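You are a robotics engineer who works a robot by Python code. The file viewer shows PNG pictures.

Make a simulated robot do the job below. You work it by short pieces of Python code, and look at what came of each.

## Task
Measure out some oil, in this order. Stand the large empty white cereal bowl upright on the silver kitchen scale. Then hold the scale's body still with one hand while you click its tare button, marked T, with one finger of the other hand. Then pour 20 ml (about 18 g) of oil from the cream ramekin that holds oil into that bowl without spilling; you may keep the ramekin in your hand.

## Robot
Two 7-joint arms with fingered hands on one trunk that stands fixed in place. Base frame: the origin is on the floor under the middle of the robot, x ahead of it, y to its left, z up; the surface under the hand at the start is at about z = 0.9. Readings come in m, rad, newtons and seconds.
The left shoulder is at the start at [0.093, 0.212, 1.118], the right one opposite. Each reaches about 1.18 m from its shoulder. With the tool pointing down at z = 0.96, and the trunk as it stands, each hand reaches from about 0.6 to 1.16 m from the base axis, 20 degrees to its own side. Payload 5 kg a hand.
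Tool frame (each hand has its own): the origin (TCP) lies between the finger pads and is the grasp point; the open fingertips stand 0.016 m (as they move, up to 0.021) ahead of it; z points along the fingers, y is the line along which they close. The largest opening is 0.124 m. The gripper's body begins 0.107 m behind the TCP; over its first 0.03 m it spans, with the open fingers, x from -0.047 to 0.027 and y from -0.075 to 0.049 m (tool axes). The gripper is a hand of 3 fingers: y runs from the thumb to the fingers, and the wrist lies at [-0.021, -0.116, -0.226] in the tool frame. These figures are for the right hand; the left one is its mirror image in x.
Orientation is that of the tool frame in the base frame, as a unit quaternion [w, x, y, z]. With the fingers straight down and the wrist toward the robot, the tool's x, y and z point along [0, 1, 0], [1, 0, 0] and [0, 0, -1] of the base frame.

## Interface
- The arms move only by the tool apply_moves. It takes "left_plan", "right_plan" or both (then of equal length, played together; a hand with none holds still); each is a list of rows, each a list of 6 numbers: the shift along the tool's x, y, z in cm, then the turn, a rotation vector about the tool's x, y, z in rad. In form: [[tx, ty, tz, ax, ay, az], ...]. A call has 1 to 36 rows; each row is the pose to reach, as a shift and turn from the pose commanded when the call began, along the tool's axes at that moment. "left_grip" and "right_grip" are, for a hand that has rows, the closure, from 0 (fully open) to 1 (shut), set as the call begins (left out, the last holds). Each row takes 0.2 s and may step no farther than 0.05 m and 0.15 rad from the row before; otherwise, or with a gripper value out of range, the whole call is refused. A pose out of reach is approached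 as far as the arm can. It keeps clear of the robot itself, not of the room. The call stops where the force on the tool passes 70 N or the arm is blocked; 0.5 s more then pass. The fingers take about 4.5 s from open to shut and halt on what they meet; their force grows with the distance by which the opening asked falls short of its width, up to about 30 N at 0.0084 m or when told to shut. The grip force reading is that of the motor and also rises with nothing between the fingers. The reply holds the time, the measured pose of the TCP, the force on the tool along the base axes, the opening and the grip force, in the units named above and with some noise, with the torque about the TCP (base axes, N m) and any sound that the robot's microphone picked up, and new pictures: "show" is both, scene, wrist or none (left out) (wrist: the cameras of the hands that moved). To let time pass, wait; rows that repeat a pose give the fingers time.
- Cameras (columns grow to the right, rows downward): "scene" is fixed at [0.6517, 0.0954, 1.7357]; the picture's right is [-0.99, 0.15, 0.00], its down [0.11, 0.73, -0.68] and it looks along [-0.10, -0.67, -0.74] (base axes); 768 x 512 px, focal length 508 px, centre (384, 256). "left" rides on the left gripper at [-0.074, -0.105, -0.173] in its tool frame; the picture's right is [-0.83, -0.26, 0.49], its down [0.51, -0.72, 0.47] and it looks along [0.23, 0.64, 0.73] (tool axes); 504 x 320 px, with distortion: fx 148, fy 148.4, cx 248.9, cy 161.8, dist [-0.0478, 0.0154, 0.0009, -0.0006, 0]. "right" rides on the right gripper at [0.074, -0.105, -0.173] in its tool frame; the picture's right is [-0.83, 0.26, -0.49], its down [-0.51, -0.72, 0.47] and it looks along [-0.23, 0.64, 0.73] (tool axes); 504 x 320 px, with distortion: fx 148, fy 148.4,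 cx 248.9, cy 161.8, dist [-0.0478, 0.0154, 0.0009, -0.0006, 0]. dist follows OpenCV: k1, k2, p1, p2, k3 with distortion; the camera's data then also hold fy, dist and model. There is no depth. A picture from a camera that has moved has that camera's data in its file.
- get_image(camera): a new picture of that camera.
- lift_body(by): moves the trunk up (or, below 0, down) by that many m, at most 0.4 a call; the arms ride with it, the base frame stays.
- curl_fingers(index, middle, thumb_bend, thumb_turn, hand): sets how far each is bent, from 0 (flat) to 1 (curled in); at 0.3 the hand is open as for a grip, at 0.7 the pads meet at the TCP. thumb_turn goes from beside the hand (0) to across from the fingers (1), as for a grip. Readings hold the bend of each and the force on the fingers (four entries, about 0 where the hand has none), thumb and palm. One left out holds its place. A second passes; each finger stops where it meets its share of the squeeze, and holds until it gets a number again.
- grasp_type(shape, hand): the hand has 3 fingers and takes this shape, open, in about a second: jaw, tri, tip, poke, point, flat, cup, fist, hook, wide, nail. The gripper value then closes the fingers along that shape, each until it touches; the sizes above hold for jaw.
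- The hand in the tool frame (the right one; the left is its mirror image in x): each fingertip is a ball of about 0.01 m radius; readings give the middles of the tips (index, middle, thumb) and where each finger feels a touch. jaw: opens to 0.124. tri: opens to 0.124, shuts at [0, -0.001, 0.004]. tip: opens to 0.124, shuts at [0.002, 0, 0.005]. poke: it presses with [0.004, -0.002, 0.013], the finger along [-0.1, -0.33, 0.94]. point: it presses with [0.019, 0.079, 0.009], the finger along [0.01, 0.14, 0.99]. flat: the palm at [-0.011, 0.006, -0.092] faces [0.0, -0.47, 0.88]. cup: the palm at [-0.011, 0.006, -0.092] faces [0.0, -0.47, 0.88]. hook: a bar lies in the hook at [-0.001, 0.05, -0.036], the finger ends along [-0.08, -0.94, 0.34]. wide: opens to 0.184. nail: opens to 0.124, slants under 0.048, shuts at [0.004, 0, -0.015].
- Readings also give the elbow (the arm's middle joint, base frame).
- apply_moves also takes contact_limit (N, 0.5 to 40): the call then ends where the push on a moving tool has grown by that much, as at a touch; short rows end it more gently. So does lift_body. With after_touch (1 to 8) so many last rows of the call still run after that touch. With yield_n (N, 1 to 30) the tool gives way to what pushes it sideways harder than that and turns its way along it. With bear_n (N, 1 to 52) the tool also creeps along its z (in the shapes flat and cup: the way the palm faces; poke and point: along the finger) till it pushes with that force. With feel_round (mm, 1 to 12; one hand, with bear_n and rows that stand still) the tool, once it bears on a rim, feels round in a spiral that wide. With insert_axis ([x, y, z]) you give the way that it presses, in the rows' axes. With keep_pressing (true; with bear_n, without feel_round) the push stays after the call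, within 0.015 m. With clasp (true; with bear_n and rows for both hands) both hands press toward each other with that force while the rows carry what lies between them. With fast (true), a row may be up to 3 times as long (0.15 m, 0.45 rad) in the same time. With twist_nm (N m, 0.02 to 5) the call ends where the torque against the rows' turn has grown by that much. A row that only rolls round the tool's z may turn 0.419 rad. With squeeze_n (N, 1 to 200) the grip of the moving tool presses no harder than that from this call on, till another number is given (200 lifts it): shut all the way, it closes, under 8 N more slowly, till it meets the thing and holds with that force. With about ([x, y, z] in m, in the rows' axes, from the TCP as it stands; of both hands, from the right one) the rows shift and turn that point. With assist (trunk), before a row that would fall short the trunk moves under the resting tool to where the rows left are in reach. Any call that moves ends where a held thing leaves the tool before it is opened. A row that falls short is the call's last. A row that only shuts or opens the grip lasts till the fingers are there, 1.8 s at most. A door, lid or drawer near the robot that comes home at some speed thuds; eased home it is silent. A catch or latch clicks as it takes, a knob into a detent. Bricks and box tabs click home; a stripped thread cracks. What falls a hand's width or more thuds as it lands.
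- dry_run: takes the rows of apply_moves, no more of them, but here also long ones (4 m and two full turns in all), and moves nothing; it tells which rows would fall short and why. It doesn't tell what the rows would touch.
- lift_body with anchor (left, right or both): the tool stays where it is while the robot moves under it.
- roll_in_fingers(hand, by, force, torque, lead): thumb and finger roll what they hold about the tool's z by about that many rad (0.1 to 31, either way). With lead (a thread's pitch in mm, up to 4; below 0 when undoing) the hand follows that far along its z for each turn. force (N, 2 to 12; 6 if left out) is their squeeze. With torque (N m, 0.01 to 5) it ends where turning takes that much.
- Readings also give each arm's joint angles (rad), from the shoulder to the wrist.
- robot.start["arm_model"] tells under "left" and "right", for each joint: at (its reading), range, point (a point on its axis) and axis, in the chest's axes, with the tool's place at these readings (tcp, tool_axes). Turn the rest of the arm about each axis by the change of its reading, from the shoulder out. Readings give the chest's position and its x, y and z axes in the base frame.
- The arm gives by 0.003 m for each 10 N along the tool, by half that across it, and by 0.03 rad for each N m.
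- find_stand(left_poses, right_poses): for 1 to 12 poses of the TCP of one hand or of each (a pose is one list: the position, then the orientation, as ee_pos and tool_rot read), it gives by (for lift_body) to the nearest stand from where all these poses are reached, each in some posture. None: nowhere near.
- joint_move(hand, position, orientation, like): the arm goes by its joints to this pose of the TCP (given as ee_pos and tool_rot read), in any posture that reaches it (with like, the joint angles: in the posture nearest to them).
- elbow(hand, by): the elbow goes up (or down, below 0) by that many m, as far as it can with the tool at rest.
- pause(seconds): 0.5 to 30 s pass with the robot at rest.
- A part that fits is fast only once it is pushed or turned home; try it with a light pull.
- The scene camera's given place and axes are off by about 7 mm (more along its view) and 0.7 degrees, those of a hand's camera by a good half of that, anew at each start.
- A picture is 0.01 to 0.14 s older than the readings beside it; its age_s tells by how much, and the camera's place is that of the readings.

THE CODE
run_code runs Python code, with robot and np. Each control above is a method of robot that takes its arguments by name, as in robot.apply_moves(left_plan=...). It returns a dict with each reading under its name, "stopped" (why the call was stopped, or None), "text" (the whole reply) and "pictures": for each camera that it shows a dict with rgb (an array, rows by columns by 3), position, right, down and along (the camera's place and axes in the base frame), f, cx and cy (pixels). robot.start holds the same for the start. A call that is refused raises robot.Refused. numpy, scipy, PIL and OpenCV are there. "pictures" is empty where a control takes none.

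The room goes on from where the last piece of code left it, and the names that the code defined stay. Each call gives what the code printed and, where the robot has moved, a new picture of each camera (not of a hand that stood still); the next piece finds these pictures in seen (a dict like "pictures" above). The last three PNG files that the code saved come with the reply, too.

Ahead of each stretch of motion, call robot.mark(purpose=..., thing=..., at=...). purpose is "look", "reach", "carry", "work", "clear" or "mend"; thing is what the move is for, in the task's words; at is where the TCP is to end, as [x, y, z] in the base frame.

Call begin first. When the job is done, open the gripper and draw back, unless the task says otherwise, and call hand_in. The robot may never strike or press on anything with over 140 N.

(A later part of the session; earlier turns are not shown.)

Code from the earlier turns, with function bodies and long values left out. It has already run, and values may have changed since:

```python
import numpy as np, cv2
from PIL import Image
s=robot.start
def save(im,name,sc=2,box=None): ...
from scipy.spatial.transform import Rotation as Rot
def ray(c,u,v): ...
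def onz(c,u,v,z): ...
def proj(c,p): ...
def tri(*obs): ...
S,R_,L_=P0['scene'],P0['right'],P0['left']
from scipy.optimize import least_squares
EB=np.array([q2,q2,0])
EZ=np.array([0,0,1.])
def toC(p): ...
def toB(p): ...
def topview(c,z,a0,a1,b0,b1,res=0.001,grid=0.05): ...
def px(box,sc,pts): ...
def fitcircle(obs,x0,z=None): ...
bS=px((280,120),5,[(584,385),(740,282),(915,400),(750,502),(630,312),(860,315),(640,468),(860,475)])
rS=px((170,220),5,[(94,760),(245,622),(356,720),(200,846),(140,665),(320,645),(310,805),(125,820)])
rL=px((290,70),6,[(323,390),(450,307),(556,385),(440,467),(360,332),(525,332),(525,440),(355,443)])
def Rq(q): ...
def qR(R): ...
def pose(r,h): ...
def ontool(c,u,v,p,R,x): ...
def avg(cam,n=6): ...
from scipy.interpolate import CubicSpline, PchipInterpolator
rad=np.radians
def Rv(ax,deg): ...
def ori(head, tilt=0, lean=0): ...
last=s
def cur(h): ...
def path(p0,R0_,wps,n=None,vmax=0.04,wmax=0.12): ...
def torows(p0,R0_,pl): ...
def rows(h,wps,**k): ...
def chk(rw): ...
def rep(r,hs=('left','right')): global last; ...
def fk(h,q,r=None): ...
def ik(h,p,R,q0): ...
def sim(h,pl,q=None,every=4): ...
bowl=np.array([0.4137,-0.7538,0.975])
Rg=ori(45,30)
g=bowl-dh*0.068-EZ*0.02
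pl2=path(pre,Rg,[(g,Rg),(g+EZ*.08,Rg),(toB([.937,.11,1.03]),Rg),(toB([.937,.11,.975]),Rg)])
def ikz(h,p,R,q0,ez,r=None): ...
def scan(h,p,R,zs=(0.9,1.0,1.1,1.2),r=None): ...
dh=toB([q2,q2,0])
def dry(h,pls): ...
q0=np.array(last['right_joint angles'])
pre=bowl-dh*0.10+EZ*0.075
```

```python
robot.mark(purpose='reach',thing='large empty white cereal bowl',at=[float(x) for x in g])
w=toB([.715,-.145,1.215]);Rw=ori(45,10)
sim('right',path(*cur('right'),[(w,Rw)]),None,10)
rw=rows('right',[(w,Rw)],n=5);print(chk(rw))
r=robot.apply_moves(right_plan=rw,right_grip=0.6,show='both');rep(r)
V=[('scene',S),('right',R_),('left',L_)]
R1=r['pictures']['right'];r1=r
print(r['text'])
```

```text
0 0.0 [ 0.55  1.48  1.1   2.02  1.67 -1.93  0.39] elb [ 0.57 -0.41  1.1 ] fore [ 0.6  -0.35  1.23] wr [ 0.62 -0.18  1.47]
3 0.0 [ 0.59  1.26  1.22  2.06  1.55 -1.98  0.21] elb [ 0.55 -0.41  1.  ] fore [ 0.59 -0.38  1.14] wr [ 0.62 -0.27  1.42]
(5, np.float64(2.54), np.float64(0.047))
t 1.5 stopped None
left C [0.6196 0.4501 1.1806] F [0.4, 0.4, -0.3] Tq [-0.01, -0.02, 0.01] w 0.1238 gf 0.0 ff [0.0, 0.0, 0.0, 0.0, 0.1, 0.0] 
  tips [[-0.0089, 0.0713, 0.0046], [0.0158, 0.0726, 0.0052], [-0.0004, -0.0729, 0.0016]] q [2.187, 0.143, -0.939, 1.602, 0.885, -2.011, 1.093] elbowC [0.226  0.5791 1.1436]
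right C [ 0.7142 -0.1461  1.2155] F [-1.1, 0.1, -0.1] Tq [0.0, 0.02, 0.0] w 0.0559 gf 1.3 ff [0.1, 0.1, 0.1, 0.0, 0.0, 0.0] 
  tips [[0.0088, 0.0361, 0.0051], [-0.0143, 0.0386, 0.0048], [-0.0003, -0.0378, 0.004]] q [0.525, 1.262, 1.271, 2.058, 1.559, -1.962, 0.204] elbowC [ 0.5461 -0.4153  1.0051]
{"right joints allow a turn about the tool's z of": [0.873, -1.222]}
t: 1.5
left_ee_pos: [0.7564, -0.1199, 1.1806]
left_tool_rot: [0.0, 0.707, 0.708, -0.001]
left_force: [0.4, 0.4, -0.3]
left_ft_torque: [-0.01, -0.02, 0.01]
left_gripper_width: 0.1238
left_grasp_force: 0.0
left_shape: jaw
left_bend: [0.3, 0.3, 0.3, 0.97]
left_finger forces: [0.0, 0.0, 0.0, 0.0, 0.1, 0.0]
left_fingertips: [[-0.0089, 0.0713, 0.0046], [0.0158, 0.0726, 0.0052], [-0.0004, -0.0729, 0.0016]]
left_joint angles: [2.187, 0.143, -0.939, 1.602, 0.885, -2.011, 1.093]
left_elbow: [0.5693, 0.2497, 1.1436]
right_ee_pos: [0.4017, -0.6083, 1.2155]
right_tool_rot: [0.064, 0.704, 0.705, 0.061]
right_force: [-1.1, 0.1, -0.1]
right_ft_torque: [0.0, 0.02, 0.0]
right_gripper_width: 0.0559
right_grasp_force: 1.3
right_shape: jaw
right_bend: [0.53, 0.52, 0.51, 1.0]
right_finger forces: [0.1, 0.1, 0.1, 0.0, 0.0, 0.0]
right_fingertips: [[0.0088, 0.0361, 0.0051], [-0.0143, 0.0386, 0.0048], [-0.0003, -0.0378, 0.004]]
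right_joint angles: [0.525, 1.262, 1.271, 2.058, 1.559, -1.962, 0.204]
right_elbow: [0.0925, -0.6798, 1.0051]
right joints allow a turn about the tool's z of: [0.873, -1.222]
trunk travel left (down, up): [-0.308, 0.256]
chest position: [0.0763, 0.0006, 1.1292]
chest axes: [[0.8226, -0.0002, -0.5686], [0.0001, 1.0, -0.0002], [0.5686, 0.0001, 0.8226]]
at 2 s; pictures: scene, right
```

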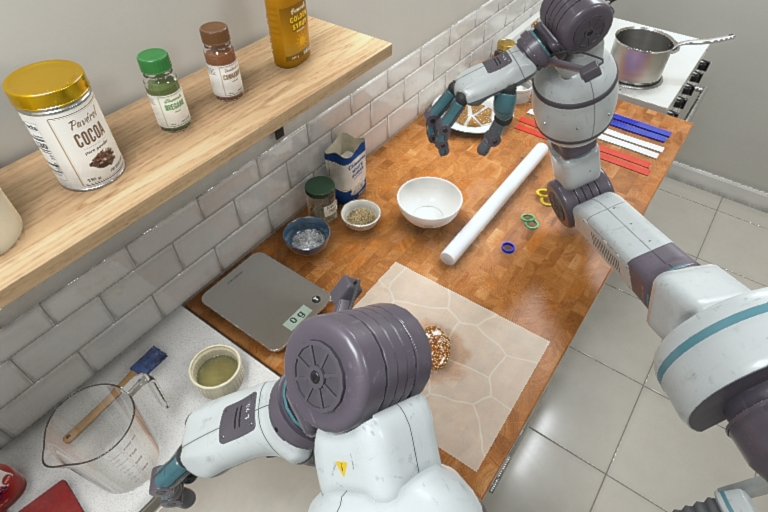

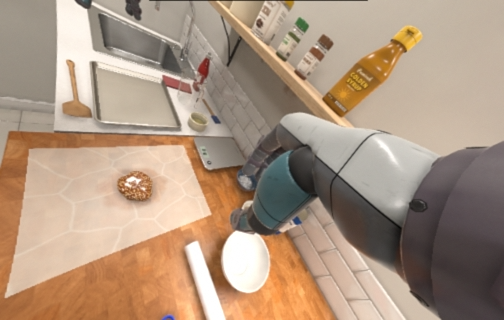

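```python
q0=np.array(last['right_joint angles'])
for ez in (1.1,1.15,1.18):
    q,e=ikz('right',*cur('right'),q0,ez);print('start',ez,q,e)
    q=sim('right',path(*cur('right'),[(pre,Rg)]),q,4);q=sim('right',pl2,q,5)
```

```text
start 1.1 [-0.712   1.1882  2.1723  2.0579  1.7784 -1.5344  0.1593] 1.4358399259031073e-07
0 0.0 [-0.7   1.17  2.15  2.06  1.78 -1.51  0.14] elb [ 0.42 -0.52  1.1 ] fore [ 0.5  -0.46  1.2 ] wr [ 0.62 -0.28  1.41]
4 0.0 [-0.53  0.88  1.86  2.07  1.82 -1.25 -0.19] elb [ 0.31 -0.54  1.01] fore [ 0.42 -0.51  1.1 ] wr [ 0.62 -0.39  1.29]
8 0.0 [-0.38  0.72  1.69  1.97  1.88 -1.16 -0.49] elb [ 0.26 -0.52  0.93] fore [ 0.38 -0.53  1.01] wr [ 0.62 -0.48  1.19]
0 0.0 [-0.36  0.71  1.64  1.98  1.86 -1.13 -0.51] elb [ 0.25 -0.52  0.93] fore [ 0.38 -0.53  1.  ] wr [ 0.62 -0.47  1.17]
5 0.0 [-0.33  0.7   1.53  1.98  1.82 -1.06 -0.54] elb [ 0.26 -0.51  0.91] fore [ 0.39 -0.52  0.97] wr [ 0.64 -0.45  1.12]
10 0.0 [-0.37  0.88  1.5   2.04  1.68 -0.94 -0.27] elb [ 0.33 -0.52  0.96] fore [ 0.46 -0.49  1.02] wr [ 0.68 -0.35  1.17]
15 0.0 [-0.4   1.36  1.21  1.97  1.22 -0.66  0.35] elb [ 0.52 -0.45  1.07] fore [ 0.62 -0.36  1.1 ] wr [ 0.78 -0.11  1.17]
20 0.0 [-0.45  1.49  1.11  1.92  1.05 -0.54  0.55] elb [ 0.55 -0.42  1.1 ] fore [ 0.65 -0.32  1.11] wr [ 0.8  -0.06  1.13]
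22 0.0 [-0.46  1.48  1.09  1.92  1.01 -0.51  0.59] elb [ 0.55 -0.42  1.1 ] fore [ 0.65 -0.32  1.1 ] wr [ 0.8  -0.06  1.11]
start 1.15 [-1.0018  1.0894  2.3292  2.0579  1.8713 -1.3726  0.117 ] 2.748098685532569e-08
0 0.0 [-0.99  1.07  2.3   2.06  1.87 -1.35  0.1 ] elb [ 0.38 -0.53  1.15] fore [ 0.47 -0.47  1.24] wr [ 0.62 -0.28  1.41]
4 0.0 [-0.74  0.83  1.92  2.07  1.92 -1.09 -0.24] elb [ 0.27 -0.56  1.06] fore [ 0.39 -0.53  1.14] wr [ 0.62 -0.39  1.29]
8 0.0 [-0.55  0.71  1.7   1.97  1.99 -1.02 -0.54] elb [ 0.23 -0.54  0.98] fore [ 0.36 -0.55  1.05] wr [ 0.62 -0.48  1.19]
0 0.0 [-0.54  0.7   1.65  1.98  1.97 -1.   -0.56] elb [ 0.23 -0.54  0.98] fore [ 0.36 -0.54  1.03] wr [ 0.62 -0.47  1.17]
5 0.0 [-0.5   0.7   1.54  1.98  1.93 -0.92 -0.59] elb [ 0.24 -0.54  0.96] fore [ 0.37 -0.53  1.01] wr [ 0.64 -0.45  1.12]
10 0.0 [-0.59  0.89  1.57  2.04  1.78 -0.8  -0.3 ] elb [ 0.31 -0.54  1.02] fore [ 0.44 -0.5   1.06] wr [ 0.68 -0.35  1.17]
15 0.0 [-0.65  1.38  1.42  1.97  1.23 -0.61  0.38] elb [ 0.51 -0.46  1.09] fore [ 0.62 -0.36  1.12] wr [ 0.78 -0.11  1.17]
20 0.0 [-0.69  1.49  1.34  1.92  1.04 -0.52  0.58] elb [ 0.55 -0.42  1.11] fore [ 0.65 -0.32  1.12] wr [ 0.8  -0.06  1.13]
22 0.0 [-0.71  1.49  1.32  1.92  1.   -0.49  0.61] elb [ 0.55 -0.42  1.11] fore [ 0.65 -0.32  1.11] wr [ 0.8  -0.06  1.11]
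start 1.18 [-1.127   1.0282  2.3791  2.0579  1.9275 -1.2847  0.0862] 2.7928260749845532e-08
0 0.0 [-1.11  1.01  2.35  2.06  1.93 -1.26  0.07] elb [ 0.35 -0.54  1.18] fore [ 0.45 -0.47  1.26] wr [ 0.62 -0.28  1.41]
4 0.0 [-0.84  0.81  1.94  2.07  1.97 -1.03 -0.27] elb [ 0.26 -0.56  1.09] fore [ 0.38 -0.53  1.16] wr [ 0.62 -0.39  1.29]
8 0.0 [-0.63  0.7   1.71  1.97  2.04 -0.97 -0.57] elb [ 0.22 -0.55  1.01] fore [ 0.36 -0.55  1.06] wr [ 0.62 -0.48  1.19]
0 0.0 [-0.61  0.69  1.66  1.98  2.03 -0.94 -0.59] elb [ 0.22 -0.55  1.  ] fore [ 0.36 -0.55  1.05] wr [ 0.62 -0.47  1.17]
5 0.0 [-0.58  0.7   1.55  1.98  1.98 -0.87 -0.62] elb [ 0.23 -0.55  0.99] fore [ 0.37 -0.54  1.03] wr [ 0.64 -0.45  1.12]
10 0.0 [-0.69  0.89  1.6   2.04  1.83 -0.73 -0.32] elb [ 0.31 -0.55  1.04] fore [ 0.44 -0.51  1.08] wr [ 0.68 -0.35  1.17]
15 0.0 [-0.76  1.38  1.51  1.97  1.23 -0.59  0.39] elb [ 0.51 -0.46  1.1 ] fore [ 0.62 -0.36  1.13] wr [ 0.78 -0.11  1.17]
20 0.0 [-0.8   1.49  1.44  1.92  1.04 -0.51  0.58] elb [ 0.55 -0.42  1.11] fore [ 0.65 -0.32  1.12] wr [ 0.8  -0.06  1.13]
22 0.0 [-0.82  1.49  1.42  1.92  0.99 -0.48  0.62] elb [ 0.55 -0.42  1.11] fore [ 0.65 -0.32  1.11] wr [ 0.8  -0.06  1.11]
at 2 s; pictures: none, as the robot has not moved
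```

```python
def dirC(deg): return toB([np.cos(rad(deg)),np.sin(rad(deg)),0])
dh=dirC(58);Rg=ori(58,35)
pre=bowl-dh*0.095+EZ*0.06; g=bowl-dh*0.068-EZ*0.02
robot.mark(purpose='reach',thing='large empty white cereal bowl',at=[float(x) for x in g])
r=robot.elbow(hand='right',by=0.165);rep(r,['right'])
pl=path(*cur('right'),[(pre,Rg)],vmax=.035)
q=sim('right',pl,None,4)
q2_=sim('right',path(pre,Rg,[(g,Rg)]),q,10)
if r['right_elbow'][2]>1.13 and toC(fk('right',q2_)[2])[4][2]>0.985:
    r=robot.apply_moves(right_plan=torows(*cur('right'),pl),right_grip=0.66,show='both');rep(r,['right'])
    R2=r['pictures']['right'];r2=r
```

```text
t 6.0 stopped None
right C [ 0.7145 -0.1448  1.2147] F [-0.8, 0.1, -0.1] Tq [0.0, 0.0, -0.02] w 0.0489 gf 0.0 ff [0.0, 0.0, 0.0, 0.0, 0.0, 0.1] 
  tips [[0.0077, 0.0336, 0.0047], [-0.0149, 0.0347, 0.0052], [0.0004, -0.0367, 0.0045]] q [-1.105, 1.044, 2.37, 2.058, 1.915, -1.306, 0.096] elbowC [ 0.363  -0.5334  1.1726]
0 0.0 [-1.09  1.03  2.34  2.06  1.92 -1.29  0.07] elb [ 0.36 -0.54  1.17] fore [ 0.46 -0.47  1.26] wr [ 0.62 -0.27  1.41]
4 0.0 [-0.83  0.88  1.96  2.01  2.04 -1.1  -0.33] elb [ 0.29 -0.56  1.09] fore [ 0.41 -0.52  1.16] wr [ 0.64 -0.38  1.3 ]
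8 0.0 [-0.54  0.78  1.66  1.83  2.21 -1.12 -0.8 ] elb [ 0.27 -0.54  0.99] fore [ 0.4  -0.55  1.05] wr [ 0.67 -0.5   1.18]
10 0.0 [-0.49  0.77  1.62  1.77  2.24 -1.15 -0.88] elb [ 0.27 -0.54  0.97] fore [ 0.4  -0.56  1.03] wr [ 0.67 -0.52  1.15]
0 0.0 [-0.47  0.76  1.57  1.78  2.23 -1.12 -0.91] elb [ 0.27 -0.54  0.97] fore [ 0.4  -0.55  1.01] wr [ 0.68 -0.52  1.13]
2 0.0 [-0.42  0.74  1.44  1.79  2.21 -1.06 -0.98] elb [ 0.27 -0.53  0.95] fore [ 0.41 -0.54  0.98] wr [ 0.69 -0.5   1.07]
at 6 s; pictures: scene, right
```

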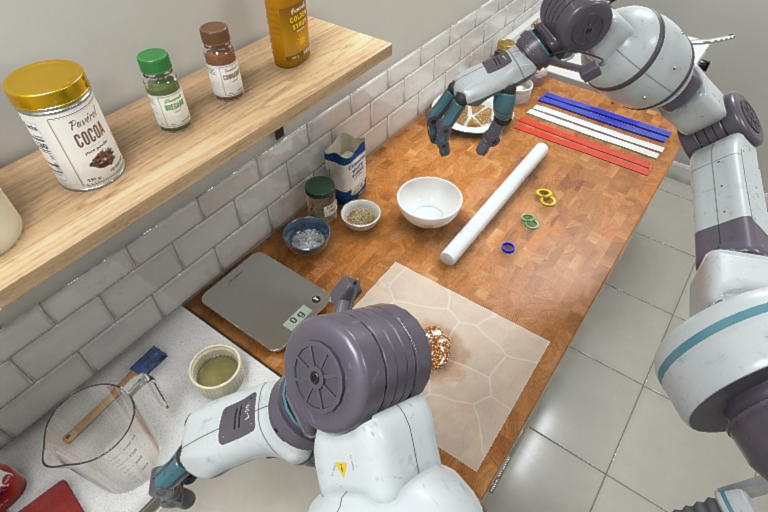

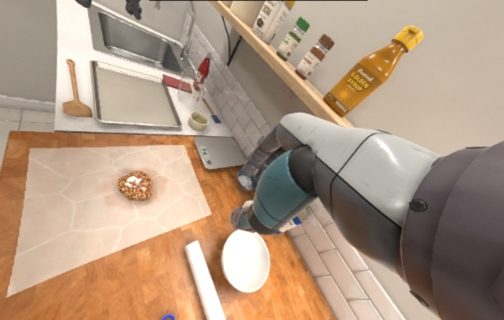

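```python
q0=np.array(last['right_joint angles'])
pts=fk('right',q0)[2]
for u in (.4,.5,.6):
    c=pts[4]+(pts[5]-pts[4])*u; print(u,proj(S,c),[round(np.linalg.norm(np.cross(c-ray(S,*uv)[0],ray(S,*uv)[1])),3) for uv in [(612,98),(672,20)]])
Rg=ori(58,33)
q1,e=ikz('right',pre,Rg,q0,1.10);print(q1,e)
ok=True
for u in np.linspace(0,1,6):
    p,R,pts=fk('right',q0+(q1-q0)*u);print('  ',toC(p).round(3),toC(pts[3]).round(2),toC(pts[5]).round(2)); ok&=p[2]>1.025 and pts[3][2]>1.04
Rp=ori(45,33);pp=toB([.985,.158,.975])-dirC(45)*.068
sim('right',path(pre,Rg,[(g,Rg),(g+EZ*.08,Rg),(pp+EZ*.06,Rp),(pp,Rp)]),q1,3)
if ok:
    r=robot.joint_move(hand='right',position=[float(x) for x in pre],orientation=qR(Rg),like=[float(x) for x in q1]);rep(r,['right'])
```

```text
0.4 [[644.1558  66.599 ]] [np.float64(0.067), np.float64(0.076)]
0.5 [[634.1489  59.4979]] [np.float64(0.066), np.float64(0.073)]
0.6 [[623.753   52.1208]] [np.float64(0.072), np.float64(0.076)]
[-0.8995  0.7633  1.6574  1.7759  2.5698 -0.9546 -1.1143] 1.6444153915586159e-07
   [ 0.714 -0.144  1.215] [ 0.37 -0.54  1.17] [ 0.62 -0.27  1.42]
   [ 0.725 -0.172  1.184] [ 0.34 -0.54  1.16] [ 0.65 -0.31  1.38]
   [ 0.737 -0.203  1.152] [ 0.32 -0.55  1.15] [ 0.67 -0.36  1.34]
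   [ 0.751 -0.237  1.118] [ 0.29 -0.56  1.14] [ 0.68 -0.42  1.29]
   [ 0.764 -0.277  1.079] [ 0.27 -0.56  1.12] [ 0.69 -0.47  1.23]
   [ 0.775 -0.321  1.035] [ 0.24 -0.56  1.1 ] [ 0.68 -0.52  1.16]
0 0.0 [-0.89  0.76  1.64  1.78  2.57 -0.95 -1.12] elb [ 0.24 -0.56  1.1 ] fore [ 0.38 -0.57  1.12] wr [ 0.68 -0.52  1.16]
3 0.0 [-0.84  0.78  1.51  1.79  2.55 -0.88 -1.19] elb [ 0.25 -0.56  1.08] fore [ 0.39 -0.56  1.08] wr [ 0.69 -0.5   1.09]
6 0.0 [-0.9   0.8   1.63  1.79  2.55 -0.9  -1.1 ] elb [ 0.26 -0.56  1.1 ] fore [ 0.4  -0.56  1.11] wr [ 0.69 -0.5   1.15]
9 0.0 [-0.96  0.83  1.66  1.87  2.52 -0.75 -1.01] elb [ 0.27 -0.56  1.12] fore [ 0.42 -0.55  1.13] wr [ 0.7  -0.44  1.16]
12 0.0 [-1.15  1.01  1.75  1.97  2.32 -0.42 -0.7 ] elb [ 0.36 -0.54  1.17] fore [ 0.5  -0.48  1.17] wr [ 0.74 -0.3   1.16]
15 0.0 [-1.15  1.3   1.81  1.97  1.46 -0.39  0.19] elb [ 0.48 -0.48  1.14] fore [ 0.6  -0.39  1.15] wr [ 0.78 -0.15  1.16]
18 0.0 [-1.12  1.48  1.8   1.93  1.08 -0.49  0.57] elb [ 0.55 -0.43  1.13] fore [ 0.65 -0.32  1.14] wr [ 0.8  -0.06  1.16]
21 0.0 [-1.15  1.48  1.73  1.93  0.92 -0.42  0.72] elb [ 0.55 -0.43  1.13] fore [ 0.65 -0.32  1.12] wr [ 0.8  -0.06  1.12]
23 0.0 [-1.15  1.48  1.7   1.93  0.86 -0.4   0.77] elb [ 0.55 -0.43  1.12] fore [ 0.65 -0.32  1.12] wr [ 0.8  -0.06  1.1 ]
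t 8.2 stopped None
right C [ 0.7756 -0.3205  1.0341] F [0.2, 0.2, 0.1] Tq [0.01, -0.01, 0.01] w 0.0493 gf 0.0 ff [0.1, 0.1, 0.0, 0.0, 0.1, 0.0] 
  tips [[0.0077, 0.0336, 0.0047], [-0.0149, 0.0347, 0.0052], [0.0004, -0.0367, 0.0045]] q [-0.801, 0.77, 1.646, 1.778, 2.475, -0.998, -1.047] elbowC [ 0.2458 -0.562   1.0713]
at 8 s; pictures: scene, right
```

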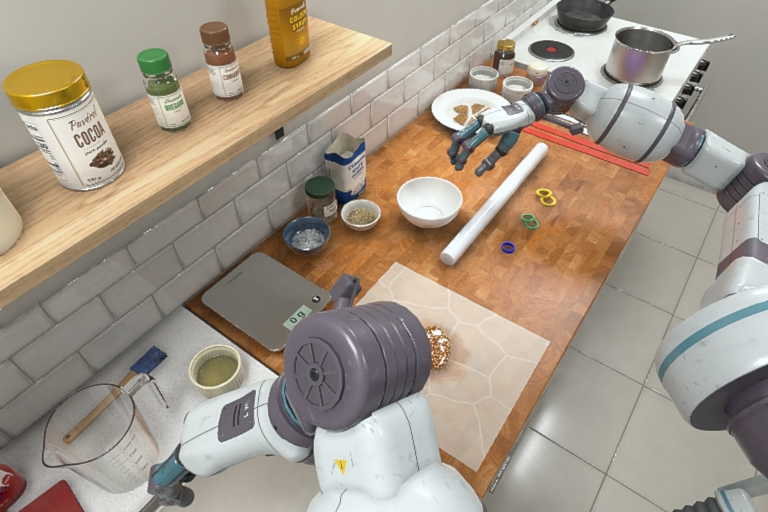

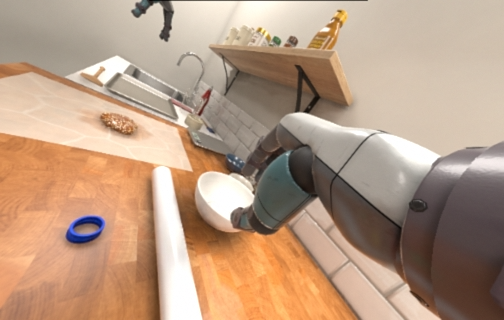

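```python
r2=dict(last)
R2=avg('right',4);S2=avg('scene',4)
def tiles(items,name,half=12,sc=10,cols=5):
    T=[]
    for lab,c,(u,v) in items:
        M=np.array([[sc,0,(half-u)*sc],[0,sc,(half-v)*sc]],float)
        im=cv2.warpAffine(np.ascontiguousarray(c['rgb']),M,(2*half*sc,2*half*sc),flags=cv2.INTER_CUBIC)
        m=half*sc
        cv2.drawMarker(im,(m,m),(255,0,0),cv2.MARKER_CROSS,9,1)
        cv2.putText(im,'%s %.1f,%.1f'%(lab,u,v),(2,14),0,.45,(0,255,0),1); im[-1]=0;im[:,-1]=0;T.append(im)
    while len(T)%cols: T.append(T[0]*0)
    Image.fromarray(np.vstack([np.hstack(T[i:i+cols]) for i in range(0,len(T),cols)])).save(name)
views=dict(S=S2,R0=R_,R1=R1,R2=R2,L0=L_)
O={'p1':dict(S=(395.8,261.8),R0=(228.3,220.6),R1=(211,214),R2=(192,171)),
'p2':dict(S=(550,342),R0=(89,287.3),R1=(5,297)),
'p3':dict(S=(476,471),R0=(78.4,167.3),R1=(28,149),R2=(34,72)),
'p4':dict(L0=(417.6,182),R0=(202,151),R1=(183,145)),
'ring':dict(S=(508,247),R2=(86,227)),
'T':dict(S=(315.8,298.8),R0=(226,168.7),R1=(209,161)),
'disp':dict(S=(297,317),R0=(221.4,157),R1=(203.5,149.5),L0=(463,157)),
'back':dict(S=(184,305),L0=(395.5,95),R0=(248.5,137.5),R1=(233,137)),
'shelf':dict(S=(391.3,55),R2=(332,56))}
tiles([(k+v,views[v],uv) for k,d in O.items() for v,uv in d.items()],'t.png',cols=6)
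it=[]
for rr,c,h in [(s,S,'right'),(r1,r1['pictures']['scene'],'right'),(r2,S2,'right'),(s,S,'left')]:
    p,Rr=pose(rr,h)
    for i,t in enumerate(np.array(rr[h+'_fingertips'])@Rr.T+p): it.append((h+str(i),c,proj(c,t)[0]))
tiles(it,'t2.png',half=20,sc=6,cols=6)
save(R2['rgb'],'r.png',6,(130,120,330,260))
```

```text
at 8 s; pictures: t.png, t2.png, r.png
```

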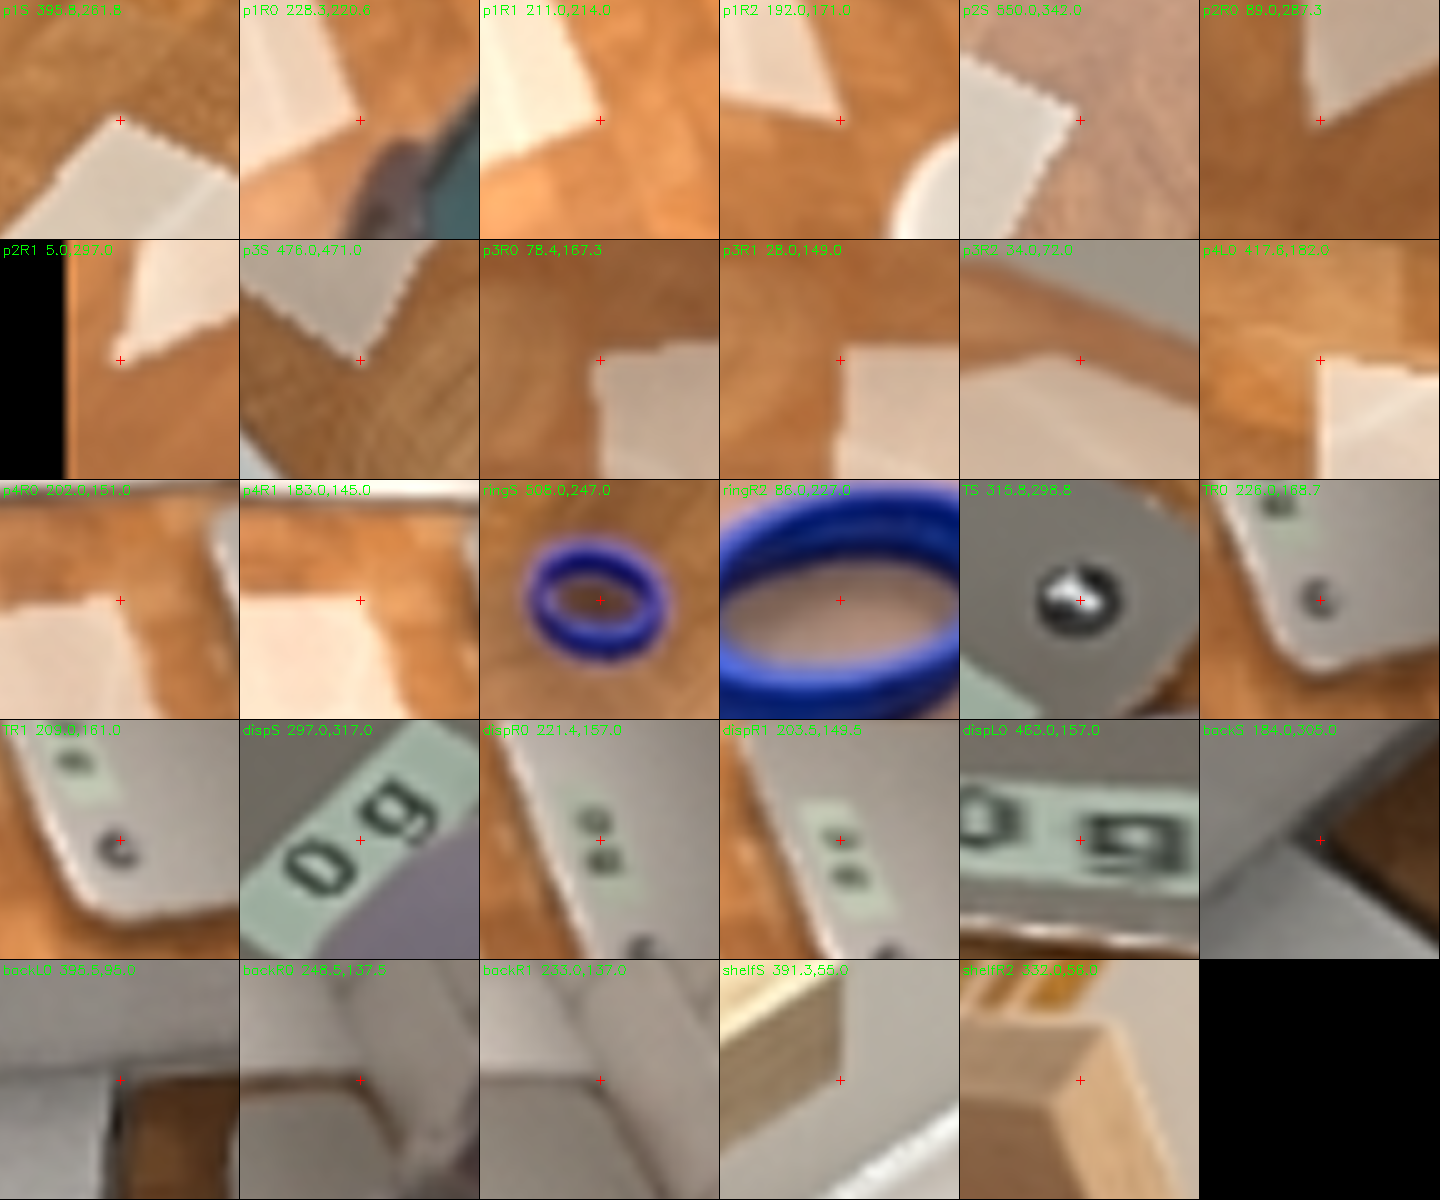

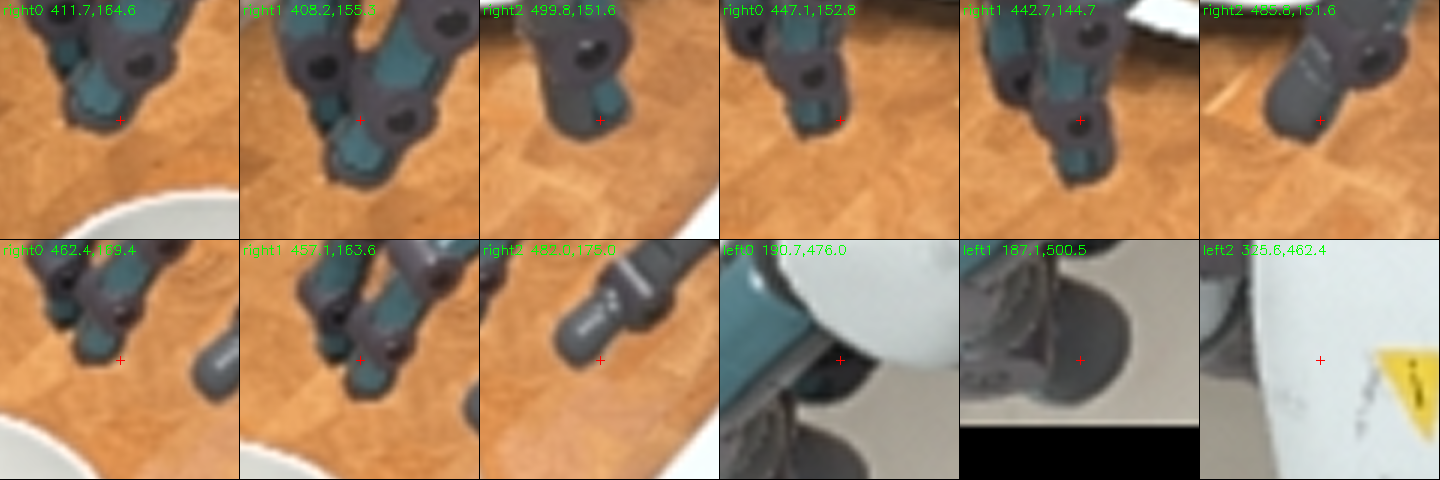

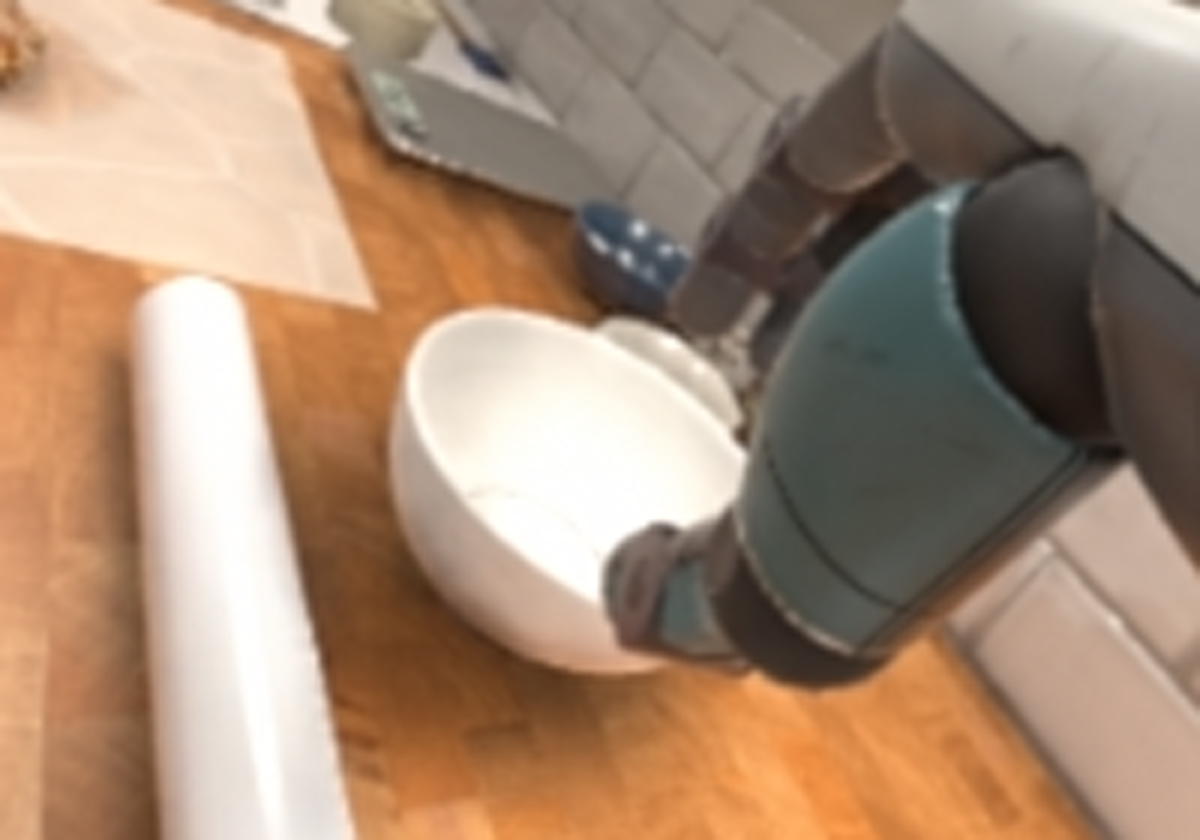

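```python
O={'p1':dict(S=(395.5,261.2),R0=(228.2,220.6),R1=(211.3,214.2),R2=(192.4,171.2)),
'p2':dict(S=(550,341.2),R0=(88.4,288.0),R1=(4.4,297.6)),
'p3':dict(S=(476.1,471.4),R0=(77.4,167.1),R1=(28.2,147.6),R2=(31,71.5)),
'p4':dict(L0=(417.4,181.6),R0=(201.8,150.4),R1=(183,144.4),R2=(177.3,127.6)),
'ring':dict(S=(507.7,247.1),R2=(85.7,228.2)),
'T':dict(S=(315.6,298.8),R0=(225.8,168.7),R1=(208.7,162)),
'disp':dict(S=(297,317),R0=(221.2,157.2),R1=(204,151.2),L0=(460.3,156.1)),
'back':dict(S=(183.5,304.5),L0=(395.7,94.3)),
'shelf':dict(S=(391.3,54),R2=(329.3,58.2)),
'shelft':dict(S=(391.3,43),R2=(335,50.5))}
FIX=[]
def tipw(rr,h,i):
    p,Rr=pose(rr,h); return np.array(rr[h+'_fingertips'][i])@Rr.T+p
for rr,h,i,d in [(s,'right',0,(-3.6,-3.3)),(s,'right',2,(-2.8,-2.5)),(r1,'right',0,(-3.5,-2.7)),(r1,'right',2,(-4,-2)),(r2,'right',0,(-4,-3.3)),(r2,'right',2,(-3.6,-3)),(s,'left',1,(-1,-2.5))]:
    t=tipw(rr,h,i);FIX.append(('S',t,proj(S,t)[0]+d,1.0))
CIR={'bowl':dict(x0=[.41,-.75,.975,.075],obs={'S':bS,
   'R0':px((190,200),7,[(627,460),(490,673),(338,470),(480,264),(580,328),(595,590),(385,610)]),
   'R2':px((130,120),6,[(404,375),(480,307),(590,329),(700,405),(450,487),(520,563),(595,608),(428,325)])}),
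 'ram':dict(x0=[.87,-.39,.96,.043],obs={'S':rS,'L0':rL})}
FLAT=['p1','p2','p3','p4']
CAL={k:np.zeros(6) for k in 'SRL'}
def cal(c,k,x=None):
    x=CAL[k] if x is None else x
    M=np.stack([c['right'],c['down'],c['along']],1);c=dict(c)
    c['position']=np.array(c['position'])+M@x[:3];M=M@Rot.from_rotvec(x[3:]).as_matrix()
    c['right'],c['down'],c['along']=M.T;return c
ZT=[None]
def BA():
    names=list(O);cn=list(CIR)
    X0=[tri(*[(cal(views[v],v[0]),*uv) for v,uv in O[n].items()])[0] for n in names]
    x0=np.r_[np.zeros(18),0.9,np.ravel(X0),np.ravel([CIR[n]['x0'] for n in cn])]
    sg=np.r_[.007,.007,.012,[.012]*3,[.004]*3,[.007]*3,[.004]*3,[.007]*3]
    def f(x,vb=False):
        cs={v:cal(c,v[0],x['SRL'.index(v[0])*6:][:6]) for v,c in views.items()}
        r=list(x[:18]/sg);X=x[19:19+3*len(names)].reshape(-1,3);K=x[19+3*len(names):].reshape(-1,4)
        if ZT[0]: r.append((x[18]-ZT[0])/.001)
        for n,P in zip(names,X):
            es=[]
            for v,uv in O[n].items(): e=proj(cs[v],P)[0]-uv;r+=list(e/.5);es.append((v,e.round(1).tolist()))
            if n in FLAT: r.append((P[2]-x[18])/.001)
            if vb: print(n,toC(P),es)
        for v,P,uv,sd in FIX:
            e=proj(cs[v],P)[0]-uv;r+=list(e/sd)
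            if vb: print('fix',v,e.round(1),end=';')
        for n,k in zip(cn,K):
            th=np.linspace(0,2*np.pi,361);ring=np.c_[k[0]+k[3]*np.cos(th),k[1]+k[3]*np.sin(th),np.full(361,k[2])]
            es=[]
            for v,pts in CIR[n]['obs'].items():
                U=proj(cs[v],ring)
                for uv in pts:
                    i=np.argmin(((U[:-1]-uv)**2).sum(1));t=U[i+1]-U[i];t/=np.linalg.norm(t);d=np.array(uv)-U[i];e=t[0]*d[1]-t[1]*d[0];r.append(e/.7);es.append(round(float(e),1))
            if vb: print('\n',n,toC(k[:3]),k[3],es)
        return r
    o=least_squares(f,x0,loss='soft_l1',x_scale=.01);x=o.x;f(x,True)
    for i,k in enumerate('SRL'): CAL[k]=x[6*i:6*i+6]
    print(CAL,'table',x[18])
    return dict(zip(names,x[19:19+3*len(names)].reshape(-1,3))),dict(zip(cn,x[19+3*len(names):].reshape(-1,4)))
PT,CK=BA()
```

```text
p1 [ 0.8115 -0.0944  0.8971] [('S', [0.1, -0.1]), ('R0', [-0.1, -0.2]), ('R1', [-0.3, 0.2]), ('R2', [0.4, -0.1])]
p2 [ 0.4504 -0.1001  0.8975] [('S', [-0.7, -0.1]), ('R0', [-0.3, -0.6]), ('R1', [0.1, 0.5])]
p3 [0.4448 0.2014 0.8973] [('S', [0.1, 0.0]), ('R0', [-0.2, -0.4]), ('R1', [-0.1, 1.1]), ('R2', [0.4, -0.1])]
p4 [0.8083 0.2082 0.8975] [('L0', [-0.0, -0.1]), ('R0', [-0.1, -0.1]), ('R1', [0.2, 0.4]), ('R2', [-0.4, 0.0])]
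ring [ 0.6277 -0.2755  0.9025] [('S', [0.4, 0.1]), ('R2', [0.1, 0.0])]
T [0.874  0.0995 0.916 ] [('S', [0.1, 0.0]), ('R0', [0.1, -0.4]), ('R1', [-0.0, 0.3])]
disp [0.8741 0.1552 0.9159] [('S', [-0.1, 0.0]), ('R0', [0.1, -0.4]), ('R1', [-0.1, 0.3]), ('L0', [0.0, 0.1])]
back [1.0847 0.2644 0.9077] [('S', [0.0, 0.1]), ('L0', [0.1, -0.1])]
shelf [ 0.8997 -0.1904  1.3089] [('S', [0.1, -0.2]), ('R2', [-0.2, 0.1])]
shelft [ 0.9007 -0.1906  1.3275] [('S', [-0.2, 0.4]), ('R2', [0.3, -0.2])]
fix S [0.5 0.4];fix S [-0.7 -0.4];fix S [ 0.  -0.2];fix S [ 0.4 -0.9];fix S [0.1 0.4];fix S [-0.5  0.1];fix S [-0.1  0.1];
 bowl [ 0.8292 -0.2533  0.9642] 0.07626172973293956 [0.1, -0.0, -0.2, 0.3, -0.2, -0.1, 0.0, -0.5, 0.3, 0.4, -0.2, -0.2, -0.7, -0.2, -0.6, 0.1, 0.3, 0.6, 0.0, -0.3, 0.5, 0.4, 0.2]

 ram [0.9042 0.3305 0.9425] 0.04465600685157336 [0.2, -0.0, 0.3, 0.0, 0.3, -0.6, 0.6, -0.4, -0.3, 0.5, -0.3, 0.0, 0.2, -0.2, 0.2, -0.6]
{'S': array([-0.0039,  0.    , -0.0007, -0.0055,  0.0106,  0.0024]), 'R': array([ 0.0061,  0.0042,  0.0026, -0.0066, -0.0032, -0.0011]), 'L': array([ 0.0013,  0.0033, -0.003 , -0.0015,  0.0133,  0.0024])} table 0.8973683983816884
at 8 s; pictures: none, as the robot has not moved
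```

```python
bowl=CK['bowl'][:3].copy()
def profile(c,pts,cen,zs):
    out=[]
    for z in zs: out.append(min(np.linalg.norm((onz(c,u,v,z)-cen)[:2]) for u,v in pts))
    return np.array(out)
def dens(pts,n=20):
    pts=np.array(pts);t=np.arange(len(pts));return CubicSpline(t,pts)(np.linspace(0,t[-1],n*len(pts)))
zs=np.arange(.96,.899,-.01)
print(zs);print(profile(cal(R2,'R'),dens(px((130,120),6,[(402,385),(391,450),(400,520),(435,585),(490,635),(550,665),(610,673),(660,668)])),bowl,zs))
print(profile(cal(S,'S'),dens(px((280,120),5,[(586,410),(605,465),(650,510),(700,535),(760,543),(820,528),(870,490),(905,440)])),bowl,zs))
print('pin',[toC(onz(cal(S,'S'),*uv,.913)) for uv in [(448,257),(541,149)]])
```

```text
[0.96 0.95 0.94 0.93 0.92 0.91 0.9 ]
[0.0751 0.0723 0.0691 0.0638 0.0563 0.0453 0.0344]
[0.0758 0.073  0.0692 0.0643 0.0575 0.0474 0.0372]
pin [array([ 0.7178, -0.1605,  0.913 ]), array([ 0.7195, -0.6528,  0.913 ])]
at 8 s; pictures: none, as the robot has not moved
```

```python
Rg=ori(58,36)
def at(p): return [float(x) for x in p]
def bp(rr,z): p=bowl-dh*rr;p[2]=z;return p
g=bp(.0705,.947)
robot.mark(purpose='reach',thing='large empty white cereal bowl',at=at(g))
rw=rows('right',[(bp(.081,.99),Rg),(g,Rg)],n=8);print(chk(rw))
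r=robot.apply_moves(right_plan=rw,right_grip=0.68,show='both');rep(r,['right'])
save(r['pictures']['scene']['rgb'],'s.png',5,(370,130,550,260))
if r['stopped'] is None and max(r['right_finger forces'])<1 and np.linalg.norm(r['right_force'])<3:
    r=robot.apply_moves(right_plan=[[0]*6],right_grip=1.0,show='both');rep(r,['right'])
    save(r['pictures']['scene']['rgb'],'s2.png',5,(370,130,550,260))
```

```text
(8, np.float64(1.5), np.float64(0.017))
t 10.1 stopped None
right C [ 0.7908 -0.3139  0.9468] F [0.3, -0.8, 0.2] Tq [0.0, 0.02, 0.0] w 0.04 gf 0.1 ff [0.1, 0.0, 0.0, 0.1, 0.0, 0.0] 
  tips [[0.0073, 0.0297, 0.0052], [-0.0155, 0.029, 0.0056], [-0.0007, -0.0305, 0.004]] q [-0.614, 0.756, 1.44, 1.754, 2.417, -0.963, -1.148] elbowC [ 0.252  -0.5477  1.0019]
{"right joints allow a turn about the tool's z of": [0.873, -2.443]}
t 12.6 stopped None
right C [ 0.7908 -0.3141  0.9464] F [-0.1, 0.1, -1.3] Tq [0.08, 0.03, 0.01] w 0.004 gf 22.8 ff [12.6, 6.5, 0.1, 0.1, 19.1, 0.0] 
  tips [[0.0066, 0.006, 0.0034], [-0.0149, 0.0039, 0.0038], [0.0013, -0.0151, 0.0025]] q [-0.616, 0.756, 1.44, 1.754, 2.417, -0.962, -1.147] elbowC [ 0.2534 -0.5478  1.0017]
{'left_mean force': [0.2, -0.1, 0.17], 'right_mean force': [0.24, -0.36, 0.31], 'right_touch': [[0.0096, 0.0005, 0.0025], [-0.0149, -0.0027, 0.0026], [-0.0009, -0.0078, 0.0028]], "right joints allow a turn about the tool's z of": [0.873, -2.443]}
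at 13 s; pictures: scene, right, s.png, s2.png
```

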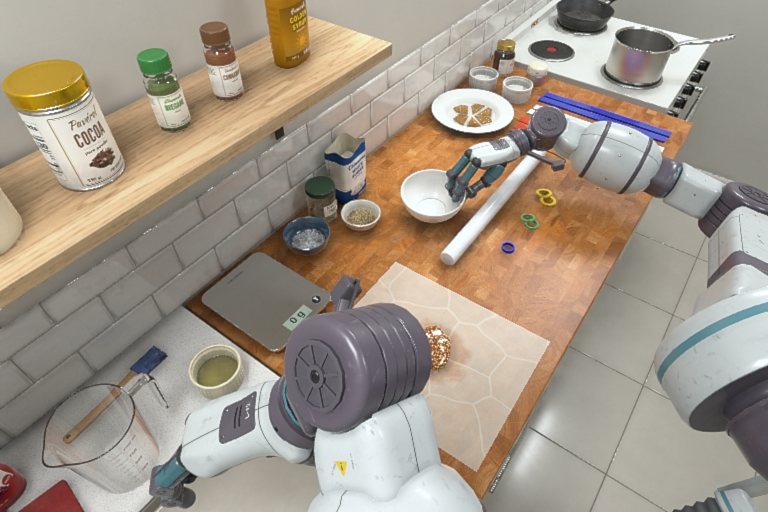

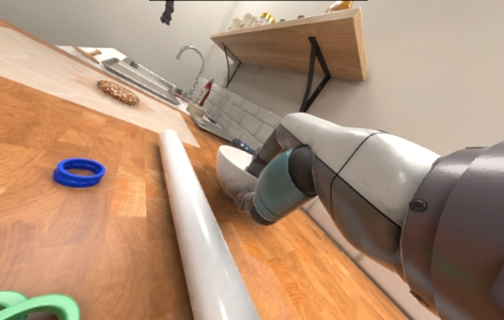

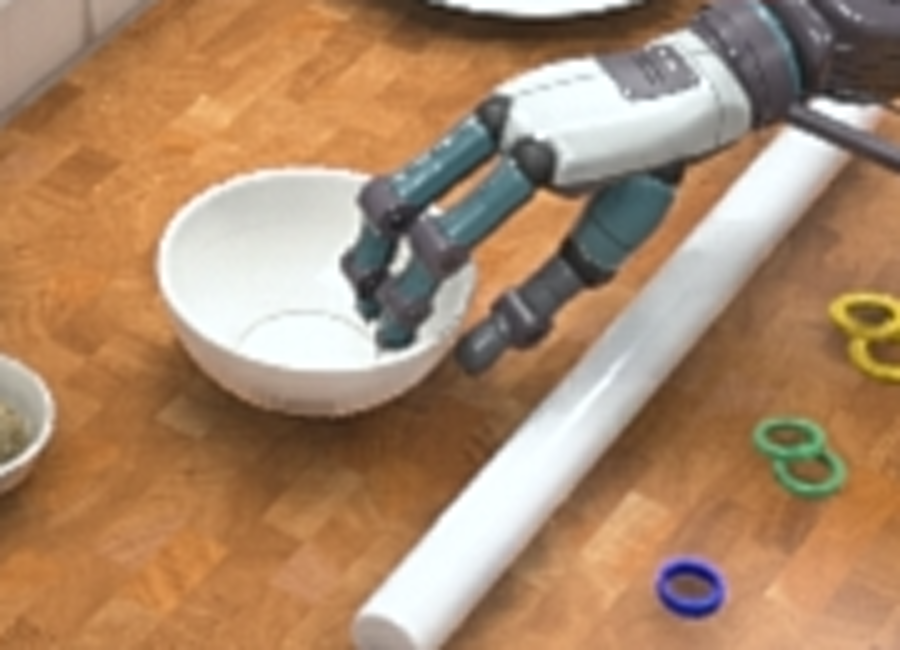

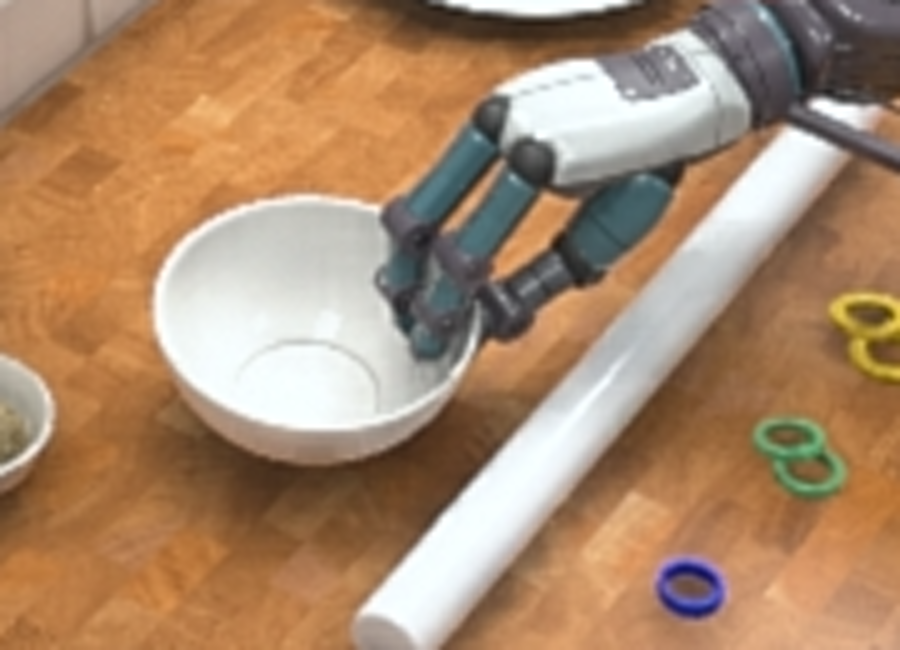

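```python
Rp=ori(45,28);pp=toB([.98,.156,.968])-dirC(45)*.0705
robot.mark(purpose='carry',thing='large empty white cereal bowl',at=at(pp))
mid=toB([.85,.07,1.035])
pl=path(*cur('right'),[(g+EZ*.06+EB*.005,ori(58,33)),(toB([.795,-.15,1.04]),ori(53,30)),(mid,Rp)],vmax=.03)
q=sim('right',pl,None,5);rw=torows(*cur('right'),pl);print(chk(rw))
r=robot.apply_moves(right_plan=rw,show='both');rep(r,['right'])
r3=dict(last);S3=r['pictures']['scene'];R3=r['pictures']['right'];L3=robot.get_image(camera='left')['pictures']['left']
save(S3['rgb'],'s.png',6,(190,190,390,360));save(R3['rgb'],'r.png',6,(110,90,320,270));save(L3['rgb'],'l.png',6,(320,20,504,200))
```

```text
0 0.0 [-0.62  0.76  1.45  1.76  2.42 -0.97 -1.14] elb [ 0.25 -0.55  1.  ] fore [ 0.4  -0.56  1.02] wr [ 0.69 -0.52  1.07]
5 0.0 [-0.75  0.8   1.61  1.82  2.38 -0.94 -0.96] elb [ 0.26 -0.56  1.05] fore [ 0.41 -0.56  1.08] wr [ 0.69 -0.49  1.15]
10 0.0 [-1.03  0.91  1.73  2.09  2.14 -0.55 -0.53] elb [ 0.31 -0.55  1.14] fore [ 0.44 -0.5   1.15] wr [ 0.68 -0.32  1.18]
15 0.0 [-1.15  1.16  1.84  2.17  1.38 -0.5   0.34] elb [ 0.43 -0.51  1.16] fore [ 0.53 -0.41  1.17] wr [ 0.7  -0.16  1.18]
20 0.0 [-1.13  1.33  1.85  2.14  1.12 -0.61  0.61] elb [ 0.49 -0.47  1.14] fore [ 0.59 -0.36  1.16] wr [ 0.72 -0.09  1.18]
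(21, np.float64(3.58), np.float64(0.018))
t 17.3 stopped None
right C [0.8523 0.0706 1.0361] F [0.6, -0.2, -3.6] Tq [0.01, 0.18, 0.0] w 0.0041 gf 30.0 ff [16.2, 14.5, 0.0, 0.0, 27.9, 0.1] 
  tips [[0.0091, 0.0055, 0.0032], [-0.0155, 0.004, 0.003], [0.0013, -0.0151, 0.0025]] q [-0.815, 1.342, 1.593, 2.135, 1.127, -0.679, 0.557] elbowC [ 0.497  -0.4705  1.1069]
{'right_touch': [[0.0115, 0.0004, 0.0023], [-0.015, -0.0021, 0.0011], [-0.0008, -0.0081, 0.0029]], "right joints allow a turn about the tool's z of": [2.443, -3.491]}
at 17 s; pictures: scene, right, s.png, r.png, l.png
```

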